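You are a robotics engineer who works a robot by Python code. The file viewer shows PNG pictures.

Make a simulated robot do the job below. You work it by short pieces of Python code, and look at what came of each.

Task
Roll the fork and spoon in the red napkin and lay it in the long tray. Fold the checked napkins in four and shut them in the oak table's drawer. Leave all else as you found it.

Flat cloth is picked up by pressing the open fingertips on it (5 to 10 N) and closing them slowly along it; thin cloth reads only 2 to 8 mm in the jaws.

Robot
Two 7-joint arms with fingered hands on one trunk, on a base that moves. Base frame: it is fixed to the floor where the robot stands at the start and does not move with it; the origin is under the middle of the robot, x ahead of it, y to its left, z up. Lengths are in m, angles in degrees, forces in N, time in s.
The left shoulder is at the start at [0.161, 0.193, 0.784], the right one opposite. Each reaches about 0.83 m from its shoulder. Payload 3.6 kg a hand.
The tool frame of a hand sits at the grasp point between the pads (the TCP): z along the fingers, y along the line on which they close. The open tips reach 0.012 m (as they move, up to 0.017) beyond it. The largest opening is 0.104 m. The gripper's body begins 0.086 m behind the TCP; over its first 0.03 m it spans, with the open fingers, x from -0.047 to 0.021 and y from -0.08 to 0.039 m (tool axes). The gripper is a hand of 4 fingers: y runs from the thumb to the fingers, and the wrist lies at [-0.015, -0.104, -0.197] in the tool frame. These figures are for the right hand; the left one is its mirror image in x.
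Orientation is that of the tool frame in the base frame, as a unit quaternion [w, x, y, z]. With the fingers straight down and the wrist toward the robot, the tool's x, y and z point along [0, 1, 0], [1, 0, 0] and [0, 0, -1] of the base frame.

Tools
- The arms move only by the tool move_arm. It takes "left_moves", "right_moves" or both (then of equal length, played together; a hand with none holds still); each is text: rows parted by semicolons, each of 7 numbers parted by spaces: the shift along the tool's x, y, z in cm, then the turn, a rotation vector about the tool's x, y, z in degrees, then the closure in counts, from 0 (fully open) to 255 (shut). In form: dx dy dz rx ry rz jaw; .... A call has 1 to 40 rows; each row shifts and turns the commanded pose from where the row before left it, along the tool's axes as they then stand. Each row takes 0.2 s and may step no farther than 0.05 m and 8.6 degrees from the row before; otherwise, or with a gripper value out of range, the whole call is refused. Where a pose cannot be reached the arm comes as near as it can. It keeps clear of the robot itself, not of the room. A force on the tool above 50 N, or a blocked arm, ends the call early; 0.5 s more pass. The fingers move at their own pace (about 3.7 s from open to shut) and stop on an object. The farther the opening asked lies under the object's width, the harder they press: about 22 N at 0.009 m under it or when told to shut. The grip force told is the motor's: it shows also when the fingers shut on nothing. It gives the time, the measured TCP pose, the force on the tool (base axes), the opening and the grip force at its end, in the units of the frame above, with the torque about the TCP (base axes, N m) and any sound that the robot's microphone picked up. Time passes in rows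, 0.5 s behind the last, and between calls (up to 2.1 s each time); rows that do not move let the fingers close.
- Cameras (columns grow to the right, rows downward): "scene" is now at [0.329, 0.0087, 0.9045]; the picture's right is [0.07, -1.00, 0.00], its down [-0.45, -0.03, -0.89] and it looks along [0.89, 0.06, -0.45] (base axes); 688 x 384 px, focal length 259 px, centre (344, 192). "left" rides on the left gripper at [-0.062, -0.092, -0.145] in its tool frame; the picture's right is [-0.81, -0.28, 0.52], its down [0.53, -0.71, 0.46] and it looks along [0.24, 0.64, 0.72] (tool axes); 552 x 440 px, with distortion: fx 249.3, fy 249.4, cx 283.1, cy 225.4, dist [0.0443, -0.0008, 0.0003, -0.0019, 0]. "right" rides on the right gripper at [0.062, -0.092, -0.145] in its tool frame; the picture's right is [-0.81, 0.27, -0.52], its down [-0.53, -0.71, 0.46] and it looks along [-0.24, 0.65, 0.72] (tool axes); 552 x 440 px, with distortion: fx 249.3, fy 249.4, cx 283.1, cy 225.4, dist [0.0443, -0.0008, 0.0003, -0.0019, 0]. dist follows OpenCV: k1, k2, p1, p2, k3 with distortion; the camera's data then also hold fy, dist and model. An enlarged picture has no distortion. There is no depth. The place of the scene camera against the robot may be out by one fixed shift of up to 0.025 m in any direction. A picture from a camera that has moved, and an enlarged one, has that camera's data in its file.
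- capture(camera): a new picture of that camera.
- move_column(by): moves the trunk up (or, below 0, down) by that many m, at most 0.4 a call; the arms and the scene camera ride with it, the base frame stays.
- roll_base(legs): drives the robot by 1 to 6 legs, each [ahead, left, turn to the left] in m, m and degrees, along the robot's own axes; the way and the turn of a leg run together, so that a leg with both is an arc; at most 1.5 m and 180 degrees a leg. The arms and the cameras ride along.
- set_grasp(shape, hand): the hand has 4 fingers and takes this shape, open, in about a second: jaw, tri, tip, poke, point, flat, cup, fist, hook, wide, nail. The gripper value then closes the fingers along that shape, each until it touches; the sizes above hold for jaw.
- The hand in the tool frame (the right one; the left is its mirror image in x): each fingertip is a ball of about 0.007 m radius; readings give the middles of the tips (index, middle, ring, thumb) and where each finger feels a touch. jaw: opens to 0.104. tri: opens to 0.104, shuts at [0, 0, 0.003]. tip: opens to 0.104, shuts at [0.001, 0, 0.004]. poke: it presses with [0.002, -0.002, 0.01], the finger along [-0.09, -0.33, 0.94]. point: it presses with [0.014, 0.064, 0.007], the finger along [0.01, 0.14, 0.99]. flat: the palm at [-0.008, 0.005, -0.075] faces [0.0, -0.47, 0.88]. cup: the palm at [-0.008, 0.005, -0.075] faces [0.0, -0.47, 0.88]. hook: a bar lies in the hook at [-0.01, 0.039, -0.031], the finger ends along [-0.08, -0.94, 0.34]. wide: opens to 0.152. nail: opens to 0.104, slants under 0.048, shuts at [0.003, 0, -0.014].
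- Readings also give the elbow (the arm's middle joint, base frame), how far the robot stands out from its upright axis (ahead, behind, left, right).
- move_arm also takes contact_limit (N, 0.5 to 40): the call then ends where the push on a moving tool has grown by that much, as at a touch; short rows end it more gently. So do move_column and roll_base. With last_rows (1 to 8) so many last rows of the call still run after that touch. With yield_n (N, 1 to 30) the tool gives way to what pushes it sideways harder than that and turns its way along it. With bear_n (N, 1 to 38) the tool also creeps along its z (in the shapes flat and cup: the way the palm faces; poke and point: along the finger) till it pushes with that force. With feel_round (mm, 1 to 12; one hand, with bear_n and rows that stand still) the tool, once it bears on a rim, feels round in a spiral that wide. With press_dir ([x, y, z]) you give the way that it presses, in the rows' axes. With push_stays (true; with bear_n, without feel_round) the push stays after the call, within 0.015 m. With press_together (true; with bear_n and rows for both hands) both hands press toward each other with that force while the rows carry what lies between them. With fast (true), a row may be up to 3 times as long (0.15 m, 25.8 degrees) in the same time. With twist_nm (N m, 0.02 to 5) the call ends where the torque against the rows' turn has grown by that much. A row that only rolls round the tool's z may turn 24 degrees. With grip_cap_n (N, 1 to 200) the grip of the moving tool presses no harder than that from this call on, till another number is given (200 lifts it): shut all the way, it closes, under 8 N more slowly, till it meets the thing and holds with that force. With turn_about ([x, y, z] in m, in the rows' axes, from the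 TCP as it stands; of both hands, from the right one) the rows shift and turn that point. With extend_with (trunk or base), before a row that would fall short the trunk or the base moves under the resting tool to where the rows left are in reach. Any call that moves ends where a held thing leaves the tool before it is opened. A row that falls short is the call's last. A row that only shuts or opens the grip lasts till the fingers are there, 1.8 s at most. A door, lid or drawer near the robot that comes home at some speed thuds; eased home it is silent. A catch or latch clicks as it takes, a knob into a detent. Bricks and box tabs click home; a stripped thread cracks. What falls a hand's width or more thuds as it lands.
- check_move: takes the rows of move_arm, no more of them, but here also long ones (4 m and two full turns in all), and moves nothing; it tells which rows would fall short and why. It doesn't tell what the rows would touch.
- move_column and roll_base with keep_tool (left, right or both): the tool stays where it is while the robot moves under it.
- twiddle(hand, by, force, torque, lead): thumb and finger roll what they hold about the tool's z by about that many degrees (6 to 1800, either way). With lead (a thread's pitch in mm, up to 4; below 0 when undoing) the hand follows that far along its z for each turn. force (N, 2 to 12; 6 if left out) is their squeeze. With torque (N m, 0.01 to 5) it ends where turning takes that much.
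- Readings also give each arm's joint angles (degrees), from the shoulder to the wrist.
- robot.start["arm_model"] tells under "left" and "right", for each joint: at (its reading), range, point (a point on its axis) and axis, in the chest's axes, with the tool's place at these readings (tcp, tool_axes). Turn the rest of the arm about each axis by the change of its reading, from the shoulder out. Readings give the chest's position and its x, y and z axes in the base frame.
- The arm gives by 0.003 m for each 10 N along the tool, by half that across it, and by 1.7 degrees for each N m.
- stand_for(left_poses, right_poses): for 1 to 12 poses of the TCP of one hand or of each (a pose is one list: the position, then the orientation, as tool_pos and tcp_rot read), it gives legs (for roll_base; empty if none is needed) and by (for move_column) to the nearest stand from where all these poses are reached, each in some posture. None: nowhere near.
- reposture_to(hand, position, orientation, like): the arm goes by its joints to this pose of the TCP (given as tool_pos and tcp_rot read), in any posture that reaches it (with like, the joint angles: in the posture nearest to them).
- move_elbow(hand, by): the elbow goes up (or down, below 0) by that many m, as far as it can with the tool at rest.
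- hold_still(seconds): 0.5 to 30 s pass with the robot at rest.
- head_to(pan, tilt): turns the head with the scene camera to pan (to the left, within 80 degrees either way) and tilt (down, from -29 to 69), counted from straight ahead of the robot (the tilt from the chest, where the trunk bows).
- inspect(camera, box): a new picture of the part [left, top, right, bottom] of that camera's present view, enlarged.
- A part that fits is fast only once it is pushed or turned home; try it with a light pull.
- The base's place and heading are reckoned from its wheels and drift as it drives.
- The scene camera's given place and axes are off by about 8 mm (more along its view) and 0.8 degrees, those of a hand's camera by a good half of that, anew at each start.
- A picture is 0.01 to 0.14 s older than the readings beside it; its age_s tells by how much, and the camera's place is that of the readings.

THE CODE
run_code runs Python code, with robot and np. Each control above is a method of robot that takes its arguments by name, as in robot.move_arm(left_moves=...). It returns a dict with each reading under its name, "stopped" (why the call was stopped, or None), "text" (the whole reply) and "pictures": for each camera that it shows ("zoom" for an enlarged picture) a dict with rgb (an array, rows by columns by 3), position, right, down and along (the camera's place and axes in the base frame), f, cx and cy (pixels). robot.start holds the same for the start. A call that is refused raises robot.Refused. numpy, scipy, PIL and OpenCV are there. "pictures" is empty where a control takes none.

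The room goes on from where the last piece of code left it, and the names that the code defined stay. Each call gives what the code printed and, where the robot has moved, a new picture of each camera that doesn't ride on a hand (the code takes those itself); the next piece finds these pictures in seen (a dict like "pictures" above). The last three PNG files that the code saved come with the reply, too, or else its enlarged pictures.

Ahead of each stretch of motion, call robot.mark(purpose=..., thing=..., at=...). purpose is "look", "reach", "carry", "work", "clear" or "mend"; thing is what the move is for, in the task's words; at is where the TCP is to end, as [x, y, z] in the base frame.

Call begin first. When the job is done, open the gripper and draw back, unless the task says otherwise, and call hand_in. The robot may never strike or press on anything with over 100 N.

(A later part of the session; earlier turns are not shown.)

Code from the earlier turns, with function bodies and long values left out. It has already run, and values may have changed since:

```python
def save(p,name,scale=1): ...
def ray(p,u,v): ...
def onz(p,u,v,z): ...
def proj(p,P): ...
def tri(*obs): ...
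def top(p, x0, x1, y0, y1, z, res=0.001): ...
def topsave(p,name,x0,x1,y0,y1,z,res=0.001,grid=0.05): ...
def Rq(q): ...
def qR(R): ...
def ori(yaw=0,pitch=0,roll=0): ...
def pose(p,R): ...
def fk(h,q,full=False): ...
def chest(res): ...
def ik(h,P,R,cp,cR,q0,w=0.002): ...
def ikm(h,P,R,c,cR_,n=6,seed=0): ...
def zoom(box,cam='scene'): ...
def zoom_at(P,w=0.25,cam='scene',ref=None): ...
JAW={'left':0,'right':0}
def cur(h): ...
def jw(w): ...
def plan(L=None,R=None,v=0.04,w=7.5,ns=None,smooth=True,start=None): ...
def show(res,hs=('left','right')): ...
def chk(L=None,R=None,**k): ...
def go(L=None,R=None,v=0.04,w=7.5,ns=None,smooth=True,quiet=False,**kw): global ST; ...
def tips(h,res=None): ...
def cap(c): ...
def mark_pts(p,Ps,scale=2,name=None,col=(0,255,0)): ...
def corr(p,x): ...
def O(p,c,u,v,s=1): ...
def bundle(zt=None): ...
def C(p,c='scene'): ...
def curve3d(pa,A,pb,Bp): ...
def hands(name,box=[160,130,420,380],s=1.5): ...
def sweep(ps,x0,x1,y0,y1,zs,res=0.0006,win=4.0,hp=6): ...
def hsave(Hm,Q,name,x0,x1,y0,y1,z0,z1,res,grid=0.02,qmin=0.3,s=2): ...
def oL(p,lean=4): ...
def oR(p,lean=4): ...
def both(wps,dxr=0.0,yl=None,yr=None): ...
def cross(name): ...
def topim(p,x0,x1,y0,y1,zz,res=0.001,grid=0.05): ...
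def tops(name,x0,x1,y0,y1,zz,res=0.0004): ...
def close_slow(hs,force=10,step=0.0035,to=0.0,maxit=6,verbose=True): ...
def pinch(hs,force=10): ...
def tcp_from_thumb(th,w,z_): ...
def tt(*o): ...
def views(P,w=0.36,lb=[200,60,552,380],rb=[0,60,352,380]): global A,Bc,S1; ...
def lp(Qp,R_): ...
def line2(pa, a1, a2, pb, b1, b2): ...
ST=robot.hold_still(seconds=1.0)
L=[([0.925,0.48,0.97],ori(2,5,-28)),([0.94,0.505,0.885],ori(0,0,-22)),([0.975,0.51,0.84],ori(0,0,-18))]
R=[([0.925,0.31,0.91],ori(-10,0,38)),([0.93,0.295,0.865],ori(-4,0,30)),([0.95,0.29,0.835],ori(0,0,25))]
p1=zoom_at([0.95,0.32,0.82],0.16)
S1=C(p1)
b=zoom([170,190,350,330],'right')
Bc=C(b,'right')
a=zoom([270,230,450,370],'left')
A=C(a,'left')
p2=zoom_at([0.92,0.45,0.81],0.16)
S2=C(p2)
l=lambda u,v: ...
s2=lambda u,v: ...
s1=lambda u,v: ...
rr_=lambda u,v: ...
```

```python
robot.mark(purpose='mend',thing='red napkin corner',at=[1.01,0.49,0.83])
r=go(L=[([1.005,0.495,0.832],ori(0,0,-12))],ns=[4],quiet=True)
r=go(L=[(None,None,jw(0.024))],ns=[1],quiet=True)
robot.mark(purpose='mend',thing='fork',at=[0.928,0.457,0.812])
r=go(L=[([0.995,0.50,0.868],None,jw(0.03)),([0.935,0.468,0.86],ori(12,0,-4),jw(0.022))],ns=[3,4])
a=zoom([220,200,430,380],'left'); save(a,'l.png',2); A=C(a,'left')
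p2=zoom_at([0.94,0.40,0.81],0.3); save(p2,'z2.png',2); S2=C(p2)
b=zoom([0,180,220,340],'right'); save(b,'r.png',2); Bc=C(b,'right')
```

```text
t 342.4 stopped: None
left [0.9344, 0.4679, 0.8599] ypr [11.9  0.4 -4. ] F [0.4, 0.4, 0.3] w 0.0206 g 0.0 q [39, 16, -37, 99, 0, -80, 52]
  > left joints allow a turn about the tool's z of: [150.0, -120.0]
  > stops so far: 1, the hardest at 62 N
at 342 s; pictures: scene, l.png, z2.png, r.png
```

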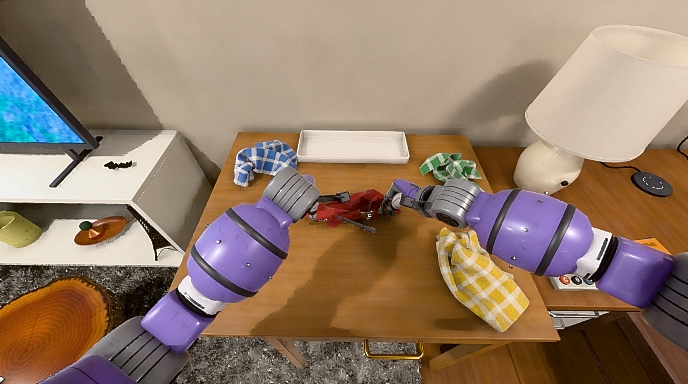

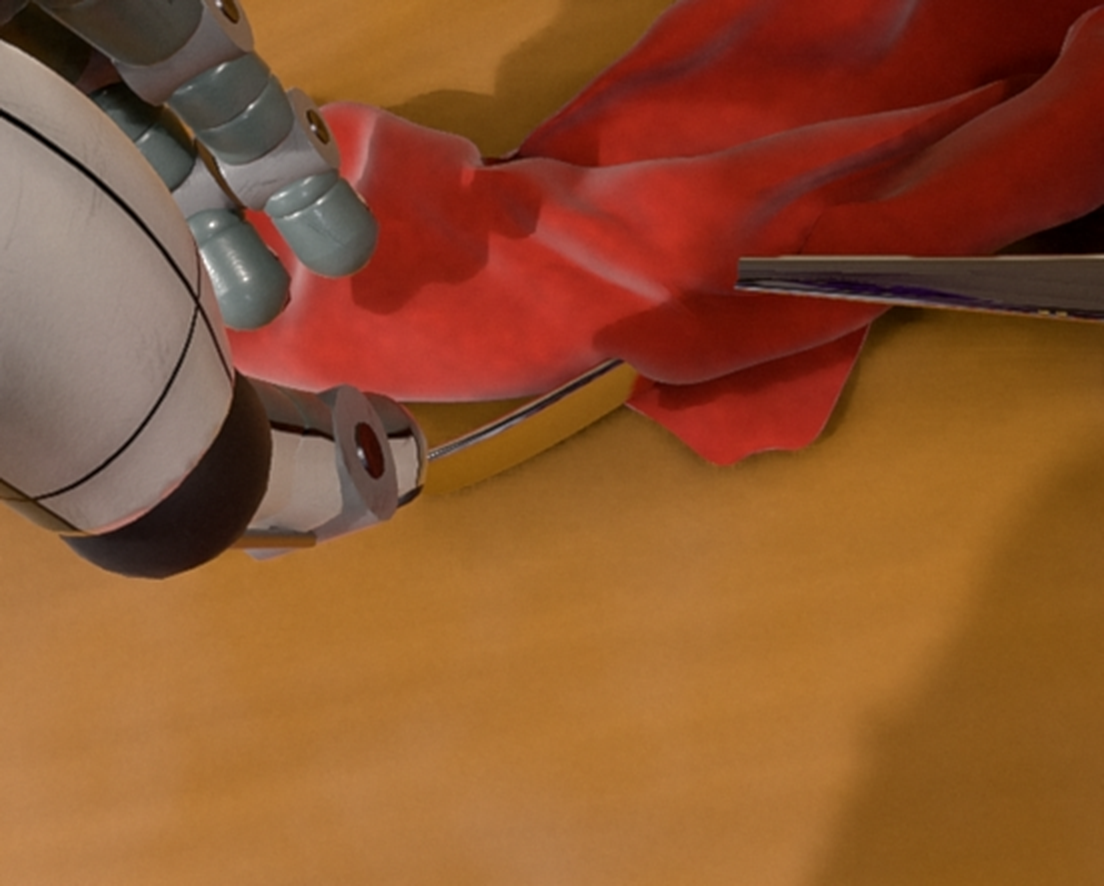

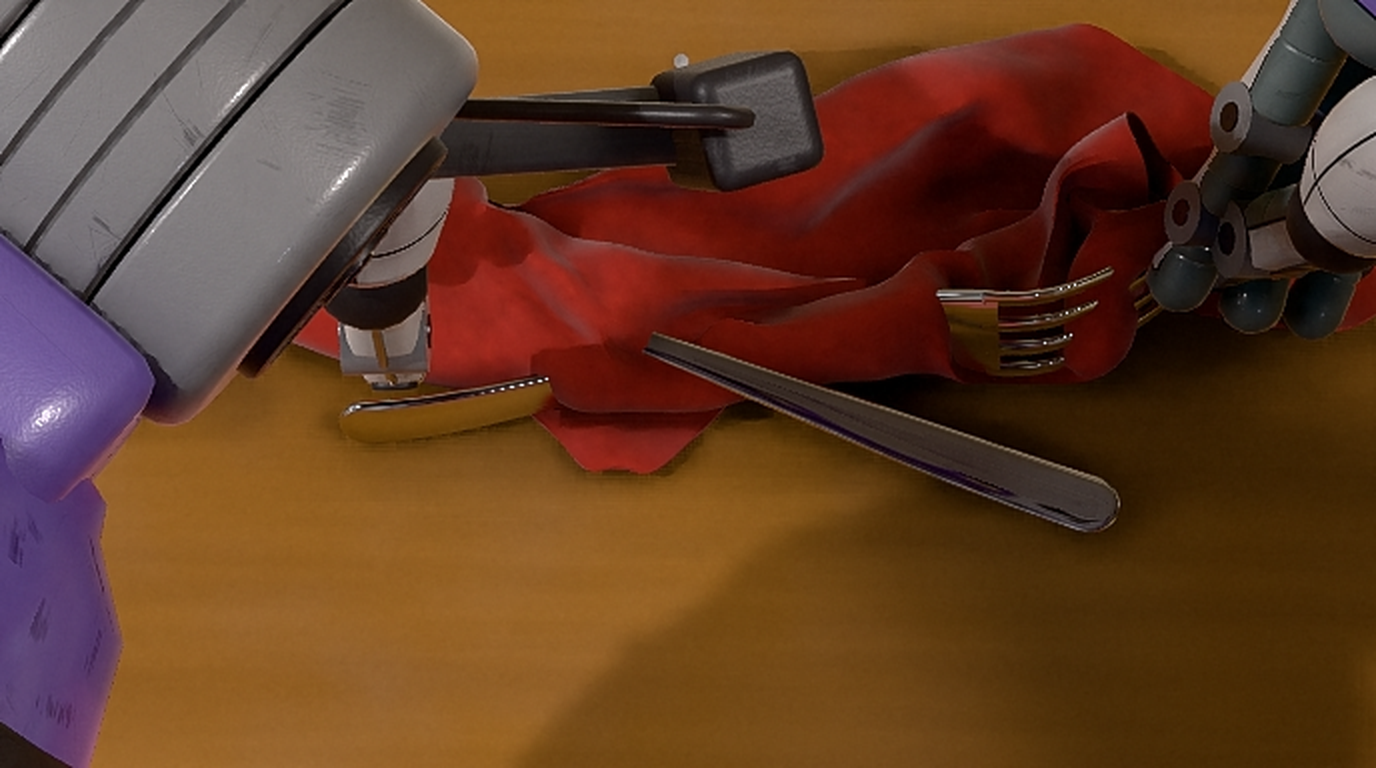

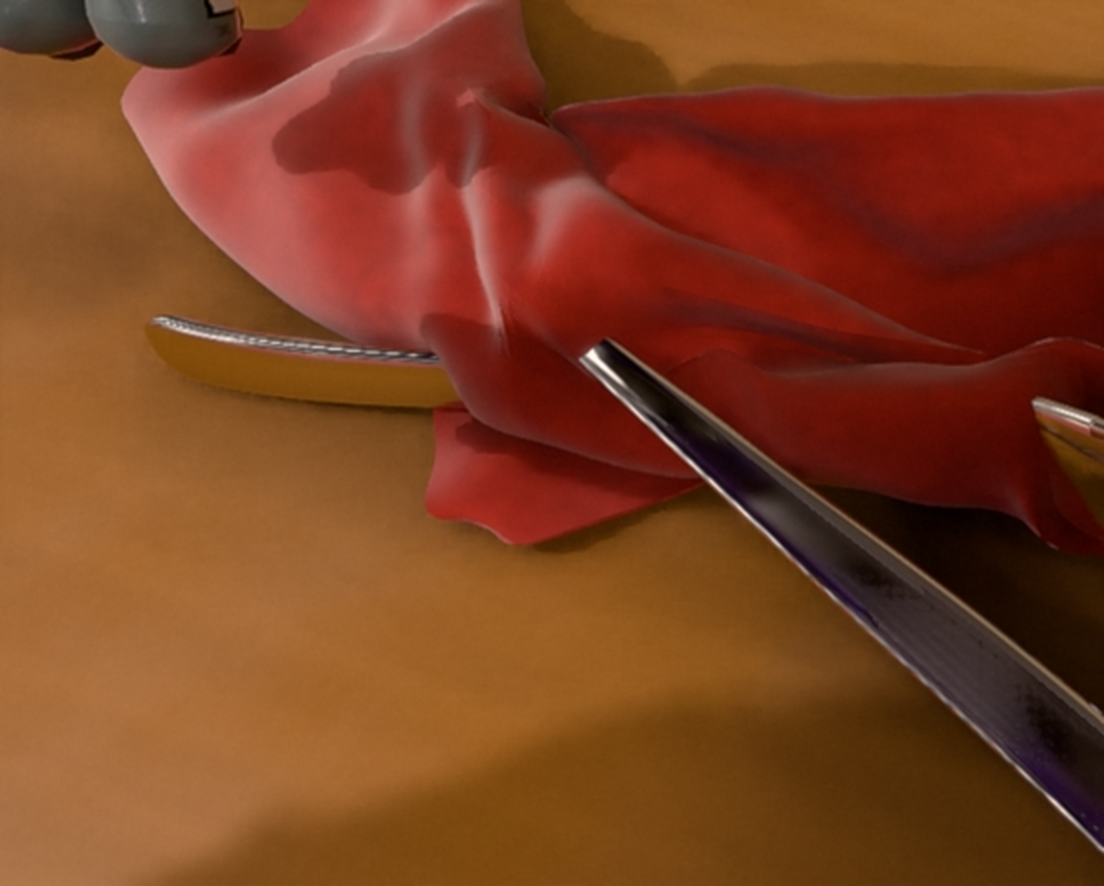

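```python
s2=lambda u,v:(S2,u/2,v/2)
Pe,_=tri(rr_(160,320),s2(352,407)); Pn,_=tri(rr_(438,356),s2(548,380),l(620,362))
print(Pe,Pn,_)
for uv in [(160,170),(220,250),(300,315),(370,345)]: print(np.round(onz(Bc,uv[0]/2,uv[1]/2,0.809),4))
ax=(Pe-Pn); ax[2]=0; ax/=np.linalg.norm(ax); yaw=np.degrees(np.arctan2(ax[1],ax[0]))-90
G=Pe-0.0145*ax; print(G,yaw)
```

```text
[0.9342 0.4792 0.8087] [0.9394 0.4361 0.8119] [0.0008, 0.0002, 0.0007]
[0.9579 0.5029 0.809 ]
[0.9476 0.4819 0.809 ]
[0.9413 0.462  0.809 ]
[0.94  0.449 0.809]
[0.9359 0.4648 0.8087] 6.862341427840192
at 342 s; pictures: none, as the robot has not moved
```

```python
robot.mark(purpose='mend',thing='fork',at=[0.924,0.464,0.812])
Rg=ori(12,0,0)
r=go(L=[([0.926,0.479,0.835],Rg,jw(0.018)),([0.926,0.479,0.8125],Rg)],ns=[3,4],contact_limit=3)
print(np.round(tips('left'),4))
a=zoom([220,200,430,380],'left'); save(a,'l0.png',1.4)
r=go(L=[([0.9215,0.460,0.8122],Rg)],ns=[4],contact_limit=4,quiet=True)
r=go(L=[([0.926,0.461,0.8122],Rg,jw(0.008)),(None,None,255),(None,None)],ns=[2,1,1],grip_cap_n=20,smooth=False)
print(np.round(tips('left'),4))
a=zoom([220,200,430,380],'left'); save(a,'l.png',1.4); A=C(a,'left')
b=zoom([0,180,350,380],'right'); save(b,'r.png',2); Bc=C(b,'right')
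```

```text
t 344.9 stopped: None
left [0.926, 0.4793, 0.8126] ypr [11.9 -0.4  0.1] F [-0.1, 0.0, 0.6] w 0.0168 g 0.0 q [37, 15, -39, 92, -4, -76, 52]
  > left joints allow a turn about the tool's z of: [140.0, -110.0]
  > stops so far: 1, the hardest at 62 N
[[0.9426 0.476  0.8082]
 [0.9398 0.4941 0.808 ]
 [0.9365 0.5094 0.8116]
 [0.9092 0.4757 0.8101]]
t 348.0 stopped: None
left [0.9258, 0.4611, 0.8123] ypr [11.9  0.2 -0. ] F [-0.1, 0.3, 1.1] w 0.0056 g 19.9 q [37, 13, -40, 91, -6, -76, 53]
  > left_mean force: [-0.14, 0.22, 0.65]
  > left_touch: [[-0.0074, 0.0034, 0.0025], [0.012, 0.0054, 0.0024], -, [-0.0009, 0.0015, 0.0016]]
  > right_mean force: [-0.47, -0.26, -0.17]
  > left joints allow a turn about the tool's z of: [140.0, -100.0]
  > stops so far: 1, the hardest at 62 N
[[0.9359 0.4571 0.809 ]
 [0.9344 0.4737 0.809 ]
 [0.926  0.4889 0.8118]
 [0.923  0.4594 0.8123]]
at 348 s; pictures: scene, l0.png, l.png, r.png
```

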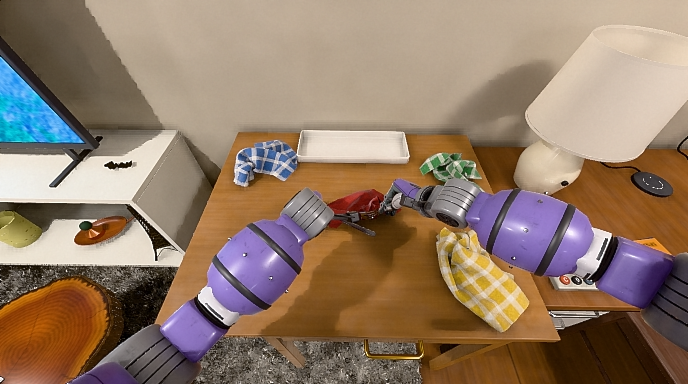

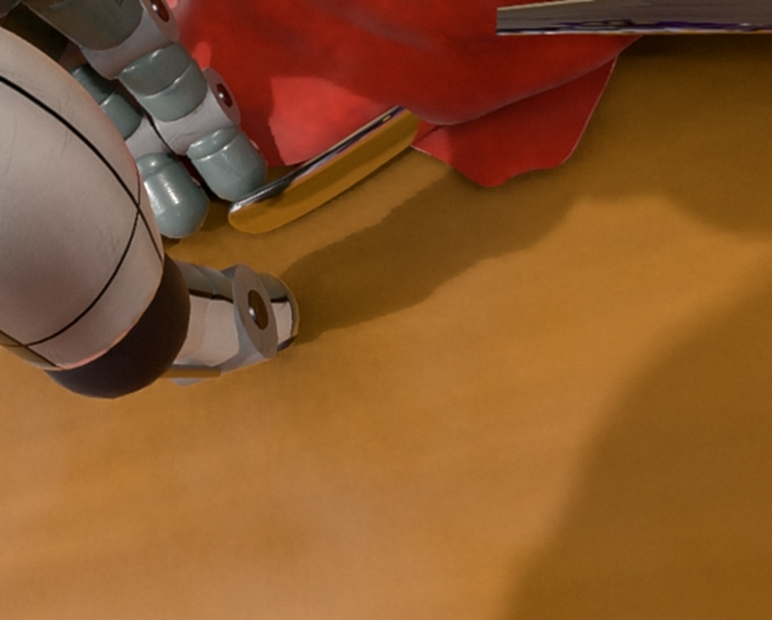

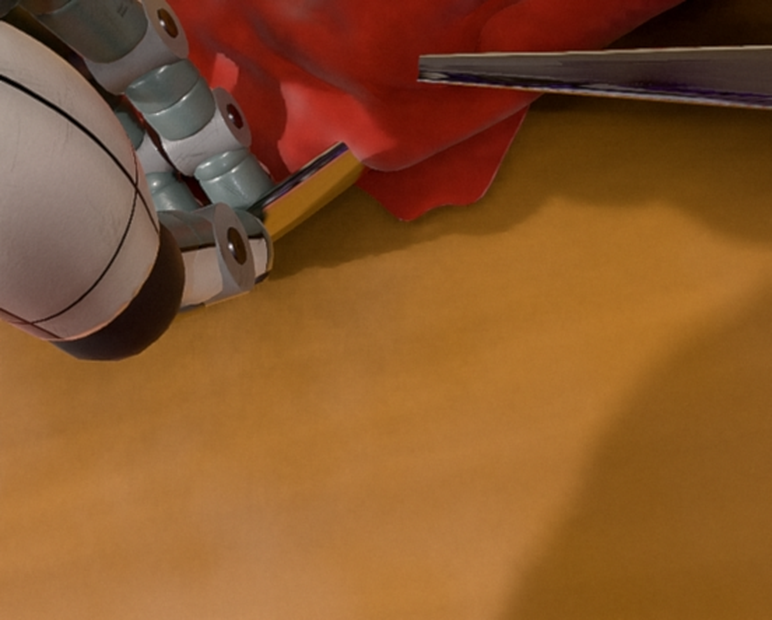

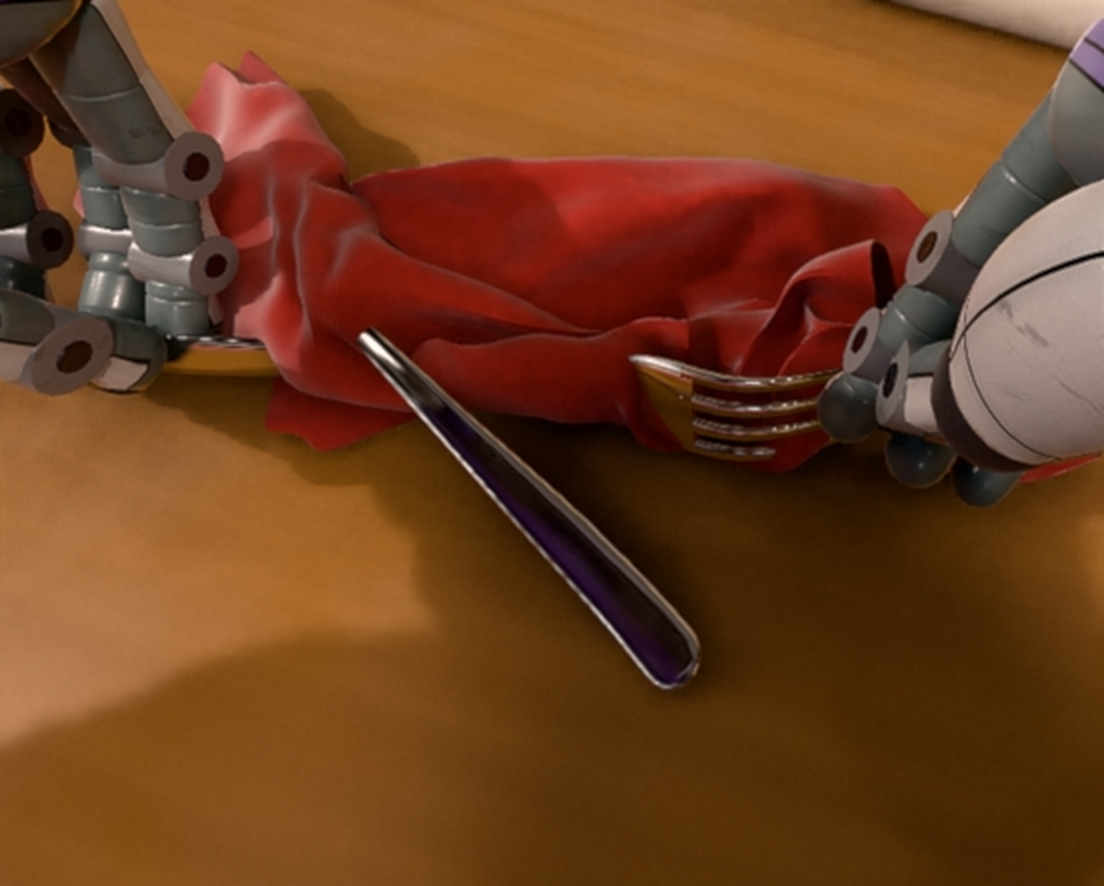

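```python
pl,rl=cur('left'); d=np.array([-0.17,0.985,0])
r=go(L=[(pl+0.022*d+[0,0,0.006],ori(10,0,-2))],ns=[6],contact_limit=5)
show(ST,['right'])
b=zoom([100,200,350,360],'right'); save(b,'r.png',2); Bc=C(b,'right')
p2=zoom_at([0.95,0.35,0.81],0.2); save(p2,'z2.png',2); S2=C(p2)
```

```text
t 350.5 stopped: None
left [0.9225, 0.4827, 0.8181] ypr [10.  -0.3 -2. ] F [0.1, -0.3, -0.1] w 0.0055 g 19.8 q [36, 17, -38, 95, -1, -74, 50]
  > left_touch: [[-0.0079, 0.0034, 0.0013], [0.0105, 0.0048, 0.0024], -, [-0.0004, 0.0012, 0.0017]]
  > left joints allow a turn about the tool's z of: [140.0, -120.0]
  > stops so far: 1, the hardest at 62 N
t 350.5 stopped: None
right [0.9502, 0.2905, 0.836] ypr [-0.1  0.3 25.2] F [-0.4, -0.2, -0.1] w 0.0 g 21.7 q [60, 42, -73, 90, 34, -35, 70]
  > left_touch: [[-0.0079, 0.0034, 0.0013], [0.0105, 0.0048, 0.0024], -, [-0.0004, 0.0012, 0.0017]]
  > left joints allow a turn about the tool's z of: [140.0, -120.0]
  > stops so far: 1, the hardest at 62 N
at 351 s; pictures: scene, r.png, z2.png
```

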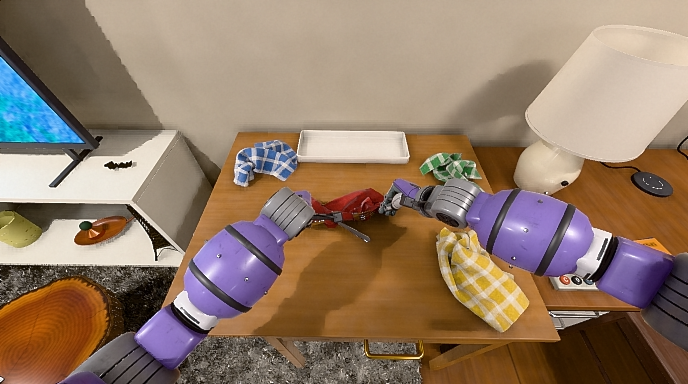

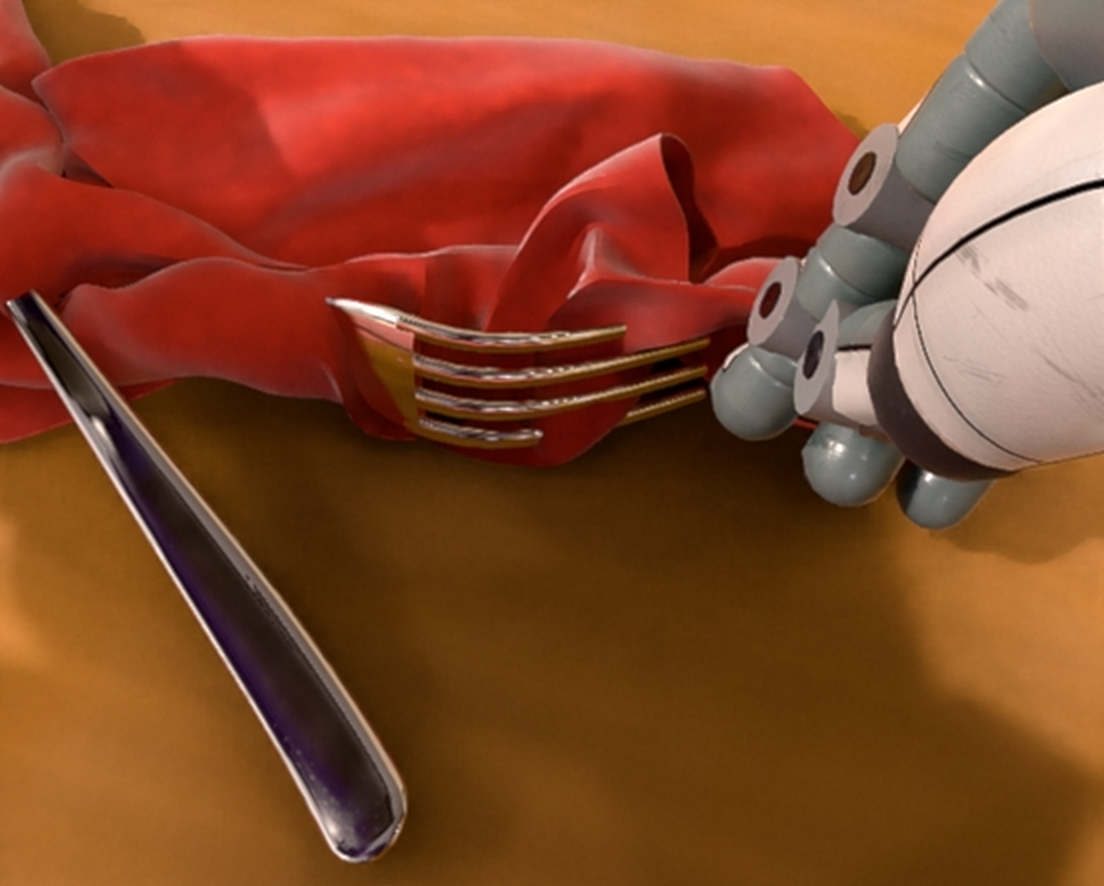

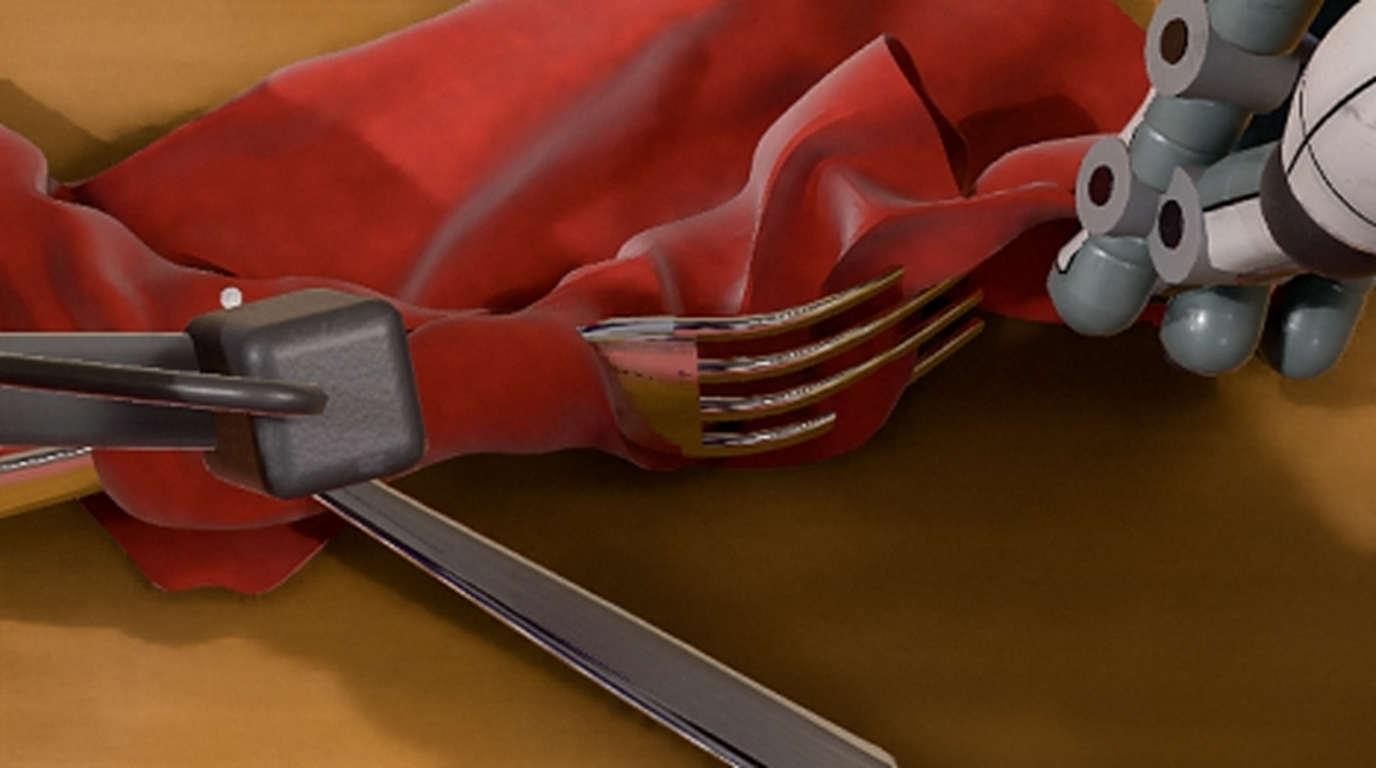

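```python
pl,rl=cur('left')
r=go(L=[(pl+0.03*d,None)],ns=[10],contact_limit=5)
show(ST,['right'])
b=zoom([80,200,350,360],'right'); save(b,'r.png',2); Bc=C(b,'right')
p2=zoom_at([0.95,0.37,0.81],0.25); save(p2,'z2.png',2); S2=C(p2)
```

```text
t 355.6 stopped: None
left [0.9171, 0.5118, 0.8173] ypr [10.  -0.3 -2. ] F [0.2, 0.1, 0.0] w 0.0055 g 20.1 q [34, 22, -37, 98, 2, -73, 50]
  > left_touch: [[-0.0066, 0.0042, 0.0018], [0.011, 0.0054, 0.0032], -, [-0.0013, 0.0016, 0.0025]]
  > left joints allow a turn about the tool's z of: [150.0, -130.0]
  > stops so far: 1, the hardest at 62 N
t 355.6 stopped: None
right [0.9501, 0.2905, 0.8358] ypr [-0.1  0.3 25.2] F [-0.4, -0.3, -0.2] w 0.0 g 3.1 q [60, 42, -73, 91, 34, -35, 70]
  > left_touch: [[-0.0066, 0.0042, 0.0018], [0.011, 0.0054, 0.0032], -, [-0.0013, 0.0016, 0.0025]]
  > left joints allow a turn about the tool's z of: [150.0, -130.0]
  > stops so far: 1, the hardest at 62 N
at 356 s; pictures: scene, r.png, z2.png
```

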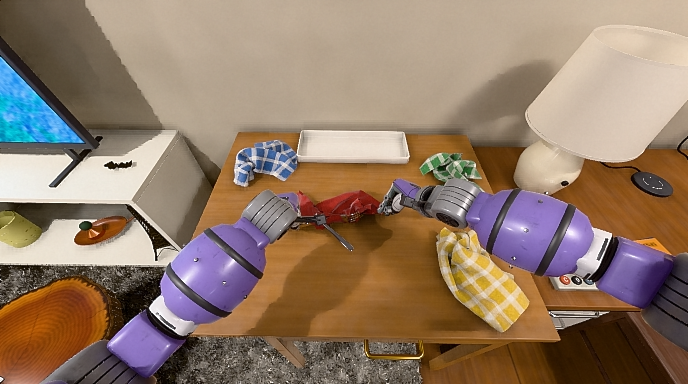

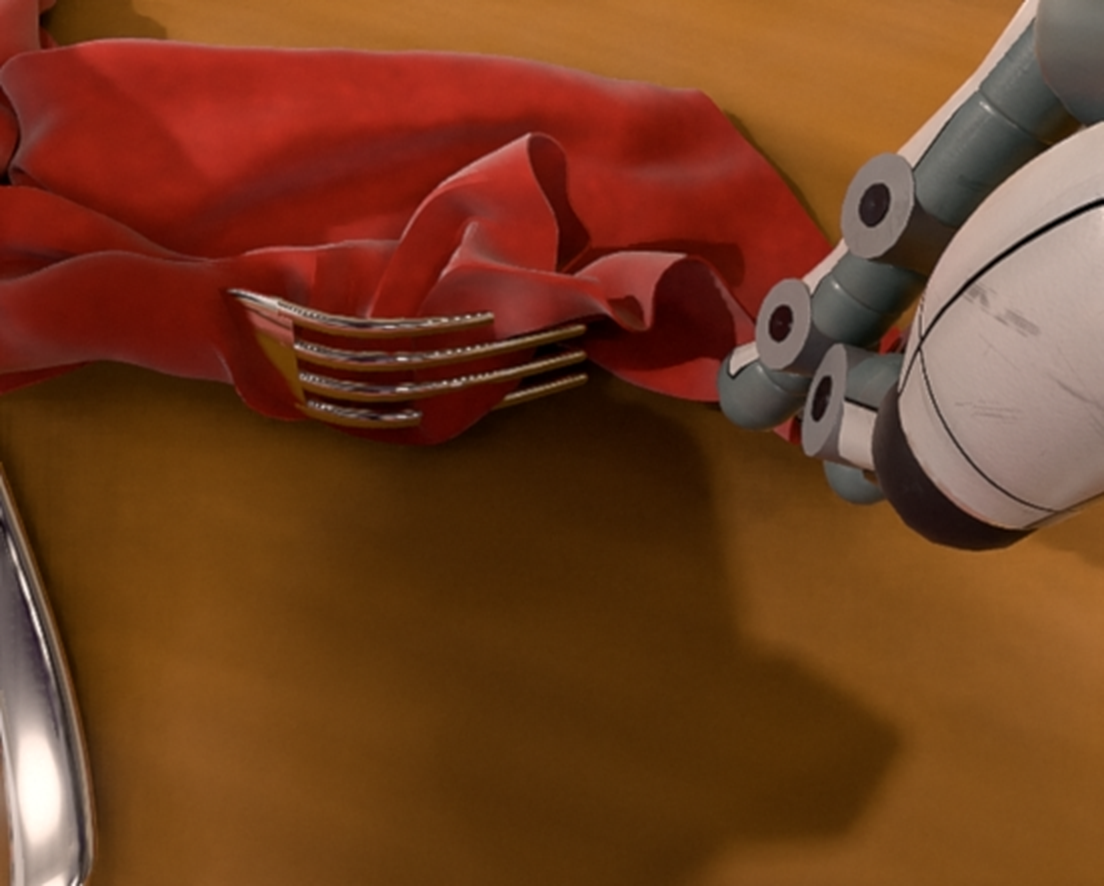

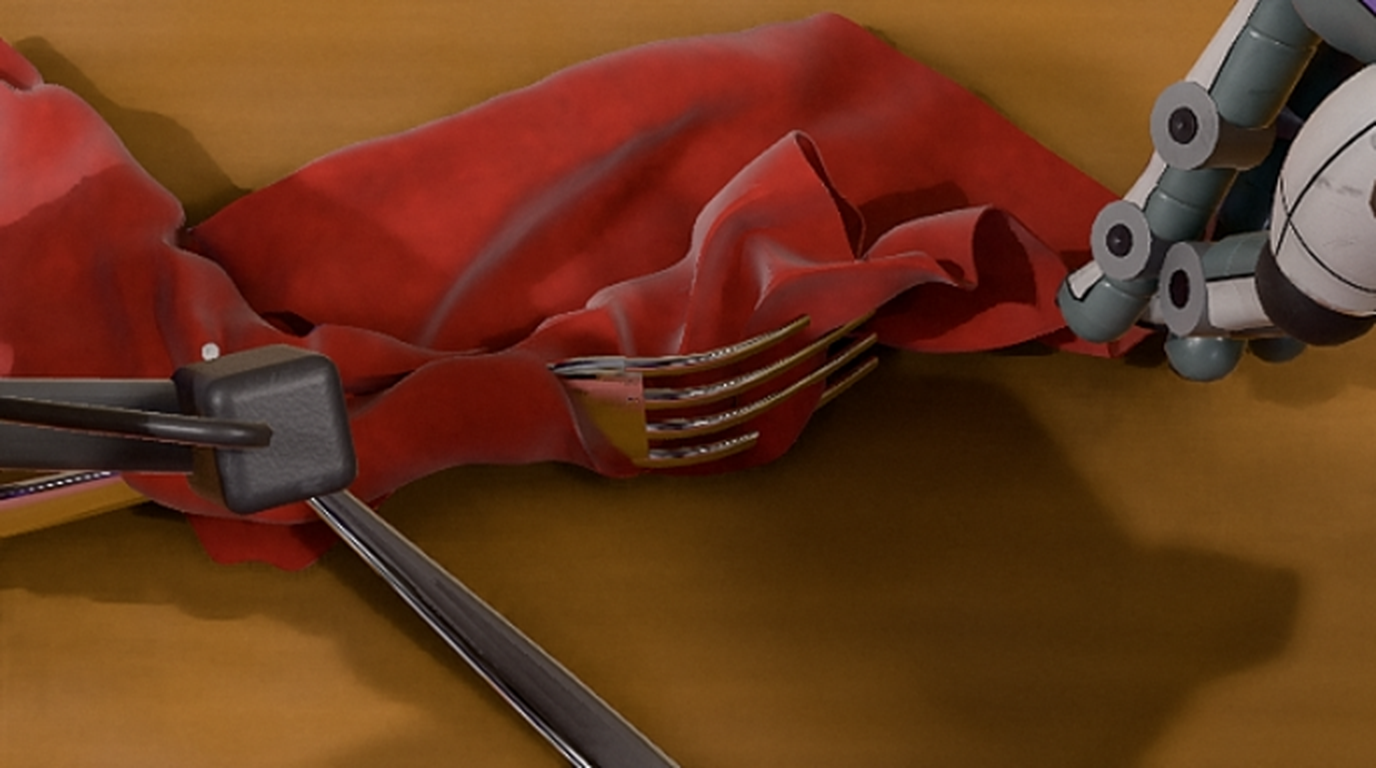

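```python
print('corner',tt(rr_(645,332),s2(975,287)))
print('loop2 top',tt(rr_(680,255),s2(990,207)))
print('loop1 top',tt(rr_(530,133),s2(797,131)))
print('ridge knee',tt(rr_(447,268),s2(770,270)))
print('tine tips',tt(rr_(585,330),s2(875,312)),tt(rr_(586,378),s2(877,362)))
print('fold low',tt(rr_(440,443),s2(775,462)))
print('head top',tt(rr_(230,291),s2(550,369)))
```

```text
corner ([0.9577, 0.3228, 0.8309], [0.0002, 0.0002])
loop2 top ([0.9682, 0.3203, 0.8414], [0.0001, 0.0001])
loop1 top ([0.9835, 0.3553, 0.8443], [0.0002, 0.0002])
ridge knee ([0.9586, 0.3604, 0.8329], [0.0012, 0.0012])
tine tips ([0.9671, 0.3395, 0.8099], [0.0, 0.0]) ([0.9636, 0.3385, 0.798], [0.0001, 0.0001])
fold low ([0.9412, 0.3587, 0.7978], [0.0, 0.0])
head top ([0.9481, 0.4009, 0.8185], [0.0001, 0.0001])
at 356 s; pictures: none, as the robot has not moved
```

```python
robot.mark(purpose='mend',thing='red napkin corner',at=[0.962,0.326,0.826])
JAW['right']=255
R=[([0.952,0.292,0.855],ori(0,0,20),jw(0.018)),([0.961,0.322,0.862],ori(0,0,14),jw(0.034)),([0.962,0.327,0.826],ori(0,0,12))]
r=go(R=R,ns=[4,4,4],grip_cap_n=200)
b=zoom([130,190,380,350],'right'); save(b,'r0.png',1.6)
r=go(R=[(None,None,jw(0.01)),(None,None,255),(None,None)],ns=[5,1,1],smooth=False)
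print(ST['right_fingertips'])
b=zoom([130,190,380,350],'right'); save(b,'r.png',1.6); Bc=C(b,'right')
```

```text
t 358.4 stopped: None
right [0.9622, 0.3273, 0.8256] ypr [ 0.2 -0.1 12. ] F [-0.3, -0.5, -0.2] w 0.0297 g 0.0 q [64, 31, -76, 86, 25, -51, 71]
  > left_touch: [[-0.0066, 0.0037, 0.0018], [0.0112, 0.0053, 0.0033], -, [-0.0011, 0.002, 0.0021]]
  > right joints allow a turn about the tool's z of: [110.0, -30.0]
  > stops so far: 1, the hardest at 62 N
t 361.1 stopped: None
right [0.9622, 0.3273, 0.8259] ypr [ 0.2 -0.1 12. ] F [0.0, -0.4, -0.2] w 0.0043 g 22.3 q [64, 31, -76, 87, 25, -51, 71]
  > left_mean force: [-0.02, -0.03, -0.04]
  > left_touch: [[-0.0071, 0.0031, 0.0024], [0.0109, 0.0056, 0.0028], -, [-0.001, 0.0006, 0.0022]]
  > right_mean force: [-0.26, -0.44, -0.31]
  > right joints allow a turn about the tool's z of: [110.0, -30.0]
  > stops so far: 1, the hardest at 62 N
[[0.005, 0.0109, 0.0032], [-0.0107, 0.0021, 0.0024], [-0.0281, 0.004, 0.0007], [0.0018, -0.0021, 0.0]]
at 361 s; pictures: scene, r0.png, r.png
```

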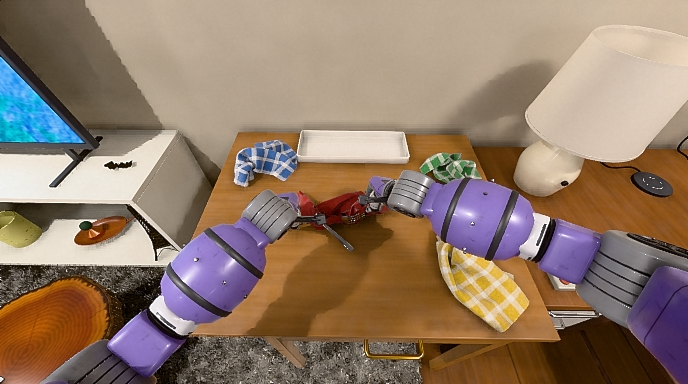

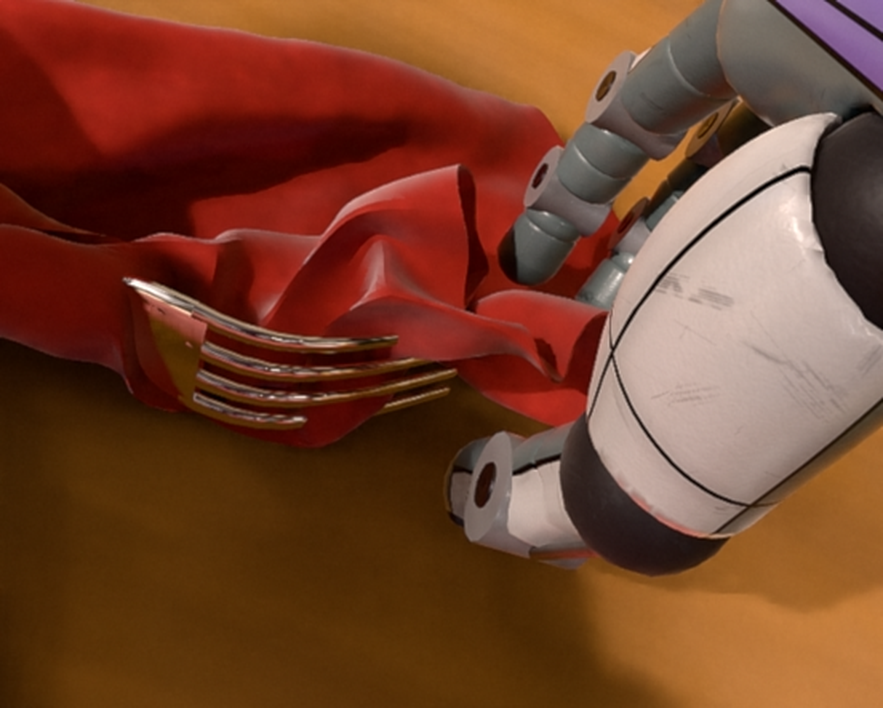

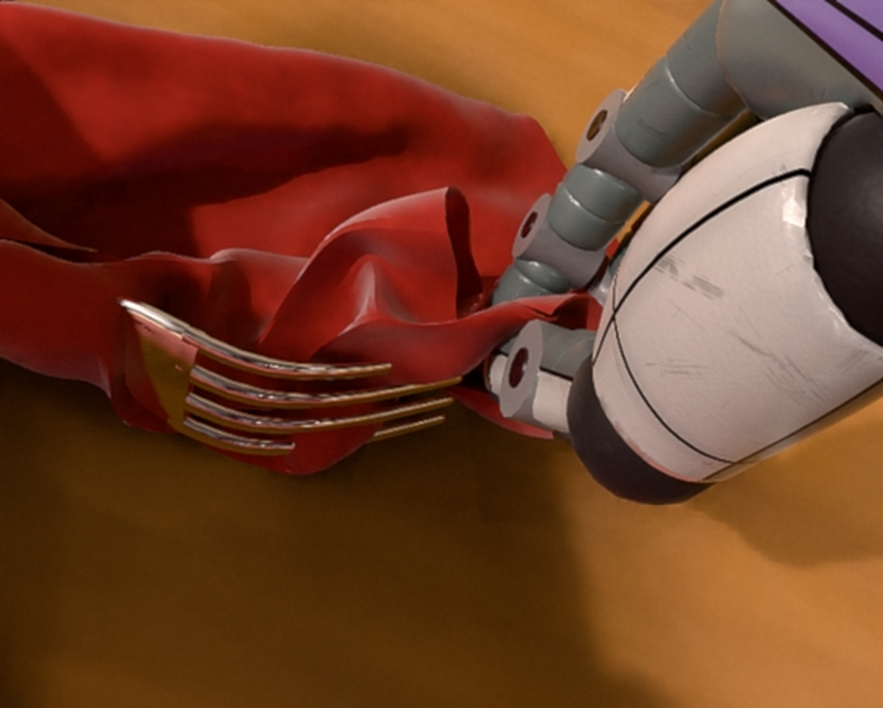

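```python
pr,_=cur('right')
r=go(R=[(pr+[0.018,-0.036,-0.002],None)],ns=[10],contact_limit=6)
show(ST,['left'])
b=zoom([40,190,380,380],'right'); save(b,'r.png',2); Bc=C(b,'right')
p2=zoom_at([0.95,0.37,0.81],0.25); save(p2,'z2.png',2); S2=C(p2)
```

```text
t 365.0 stopped: stopped in row 6 (right hand): the force on the tool changed by as much as was asked; the commanded pose now lies on the row's line, as far along as the tool got
right [0.9684, 0.3147, 0.8249] ypr [ 0.2 -0.1 12.1] F [-1.0, 2.4, -0.2] w 0.0 g 22.0 q [64, 32, -75, 85, 27, -50, 70]
  > left_touch: [[-0.0027, 0.0043, 0.0023], [0.0115, 0.0049, 0.0024], -, [-0.0009, 0.0019, 0.0019]]
  > right joints allow a turn about the tool's z of: [110.0, -30.0]
  > stops so far: 1, the hardest at 62 N
  > stopped in row 6 (right hand): the force on the tool changed by as much as was asked; the commanded pose now lies on the row's line, as far along as the tool got
t 365.0 stopped: stopped in row 6 (right hand): the force on the tool changed by as much as was asked; the commanded pose now lies on the row's line, as far along as the tool got
left [0.9178, 0.5088, 0.8182] ypr [ 9.8 -0.2 -2.3] F [0.5, -2.7, -0.2] w 0.0055 g 20.0 q [34, 21, -37, 98, 2, -72, 50]
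  > left_touch: [[-0.0027, 0.0043, 0.0023], [0.0115, 0.0049, 0.0024], -, [-0.0009, 0.0019, 0.0019]]
  > right joints allow a turn about the tool's z of: [110.0, -30.0]
  > stops so far: 1, the hardest at 62 N
  > stopped in row 6 (right hand): the force on the tool changed by as much as was asked; the commanded pose now lies on the row's line, as far along as the tool got
at 366 s; pictures: scene, r.png, z2.png
```

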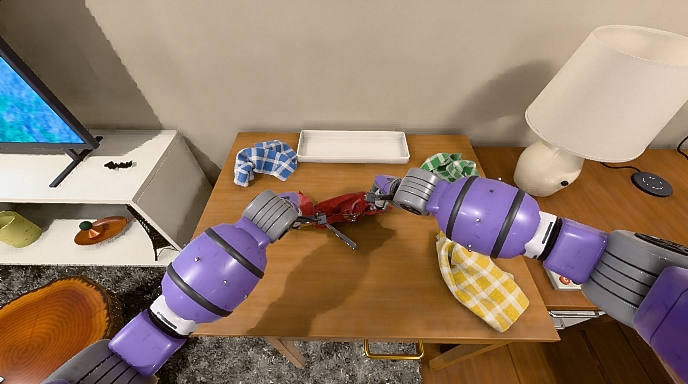

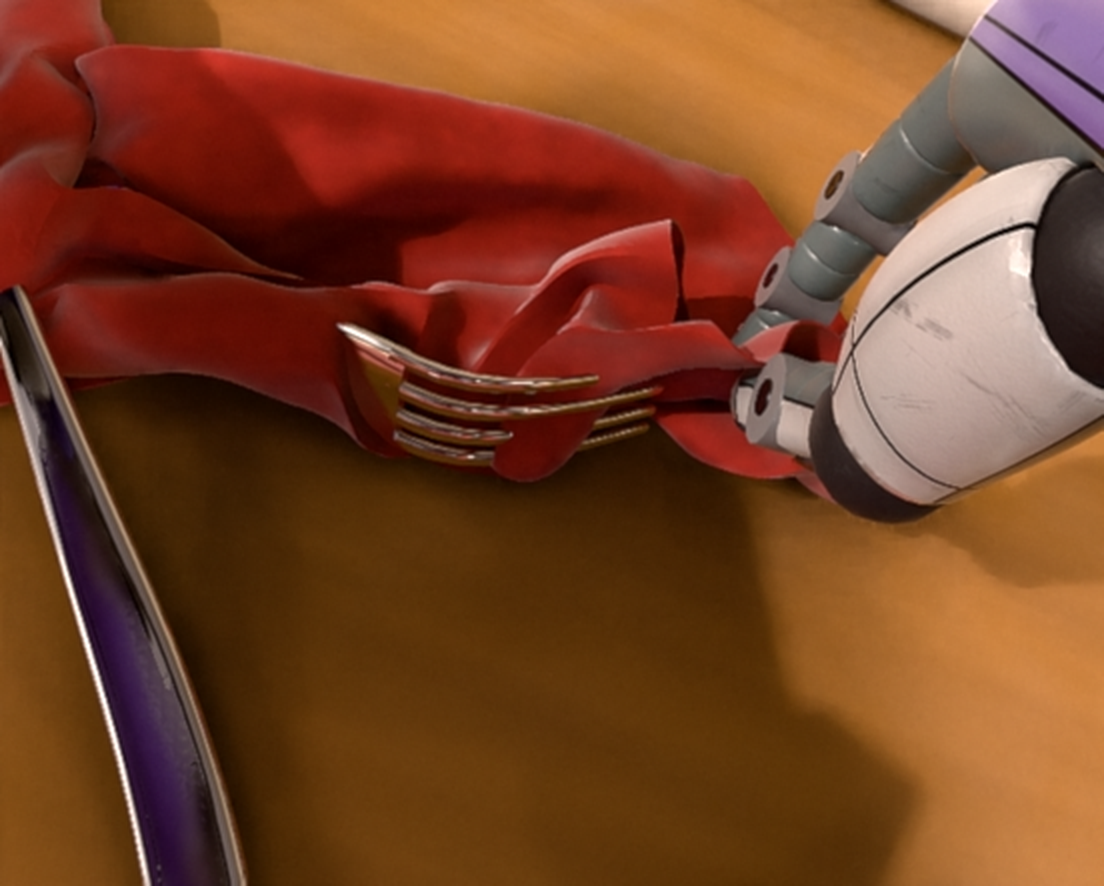

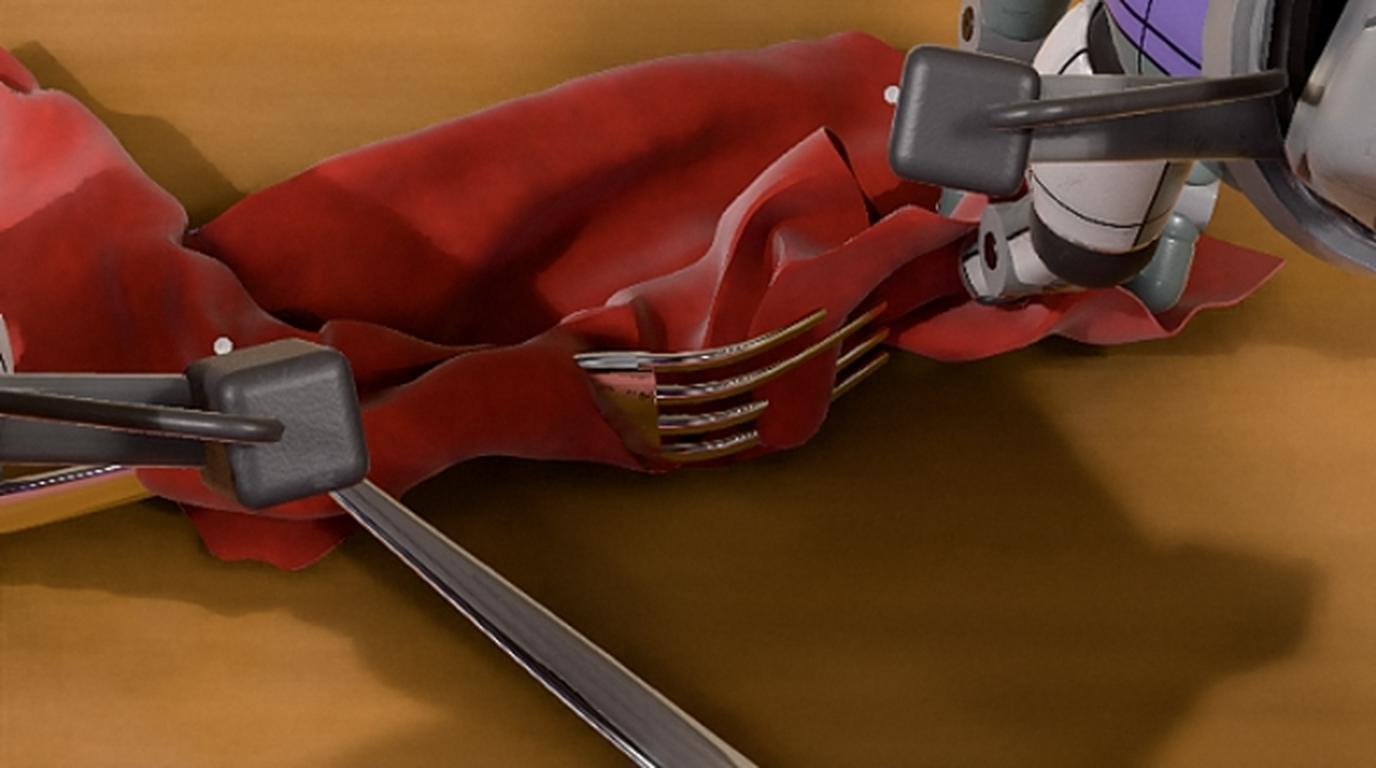

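```python
robot.mark(purpose='mend',thing='red napkin corner',at=[0.985,0.41,0.835])
R=[([0.992,0.345,0.832],ori(0,0,22)),([0.995,0.385,0.836],ori(0,0,30)),([0.985,0.412,0.836],ori(0,0,36))]
chk(R=R,ns=[4,4,4])
r=go(R=R,ns=[4,4,4],contact_limit=5)
show(ST,['left'])
b=zoom([60,190,380,440],'right'); save(b,'r.png',1.8); Bc=C(b,'right')
p2=zoom_at([0.95,0.39,0.81],0.25); save(p2,'z2.png',2); S2=C(p2)
a=zoom([270,100,552,330],'left'); save(a,'l.png',1.8); A=C(a,'left')
```

```text
12 rows; every row is in reach
right fingertips at the last pose, as now bent (base frame): [[0.996, 0.418, 0.835], [0.983, 0.403, 0.827], [0.985, 0.389, 0.819], [0.985, 0.413, 0.837]]
t 368.4 stopped: stopped in row 6 (right hand): the force on the tool changed by as much as was asked; the commanded pose now lies on the row's line, as far along as the tool got
right [0.9936, 0.353, 0.8334] ypr [-0.2  0.  23.6] F [-0.2, -1.7, -0.2] w 0.0 g 22.4 q [64, 28, -72, 77, 34, -39, 67]
  > left_touch: [[-0.0037, 0.0045, 0.0029], [0.0105, 0.0046, 0.0027], -, [0.0007, 0.0017, 0.0029]]
  > right joints allow a turn about the tool's z of: [100.0, -20.0]
  > stops so far: 1, the hardest at 62 N
  > stopped in row 6 (right hand): the force on the tool changed by as much as was asked; the commanded pose now lies on the row's line, as far along as the tool got
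t 368.4 stopped: stopped in row 6 (right hand): the force on the tool changed by as much as was asked; the commanded pose now lies on the row's line, as far along as the tool got
left [0.917, 0.5118, 0.8178] ypr [10.  -0.2 -2.3] F [-0.2, 1.6, -0.1] w 0.0031 g 20.4 q [34, 22, -36, 98, 2, -73, 50]
  > left_touch: [[-0.0037, 0.0045, 0.0029], [0.0105, 0.0046, 0.0027], -, [0.0007, 0.0017, 0.0029]]
  > right joints allow a turn about the tool's z of: [100.0, -20.0]
  > stops so far: 1, the hardest at 62 N
  > stopped in row 6 (right hand): the force on the tool changed by as much as was asked; the commanded pose now lies on the row's line, as far along as the tool got
at 369 s; pictures: scene, r.png, z2.png, l.png
```

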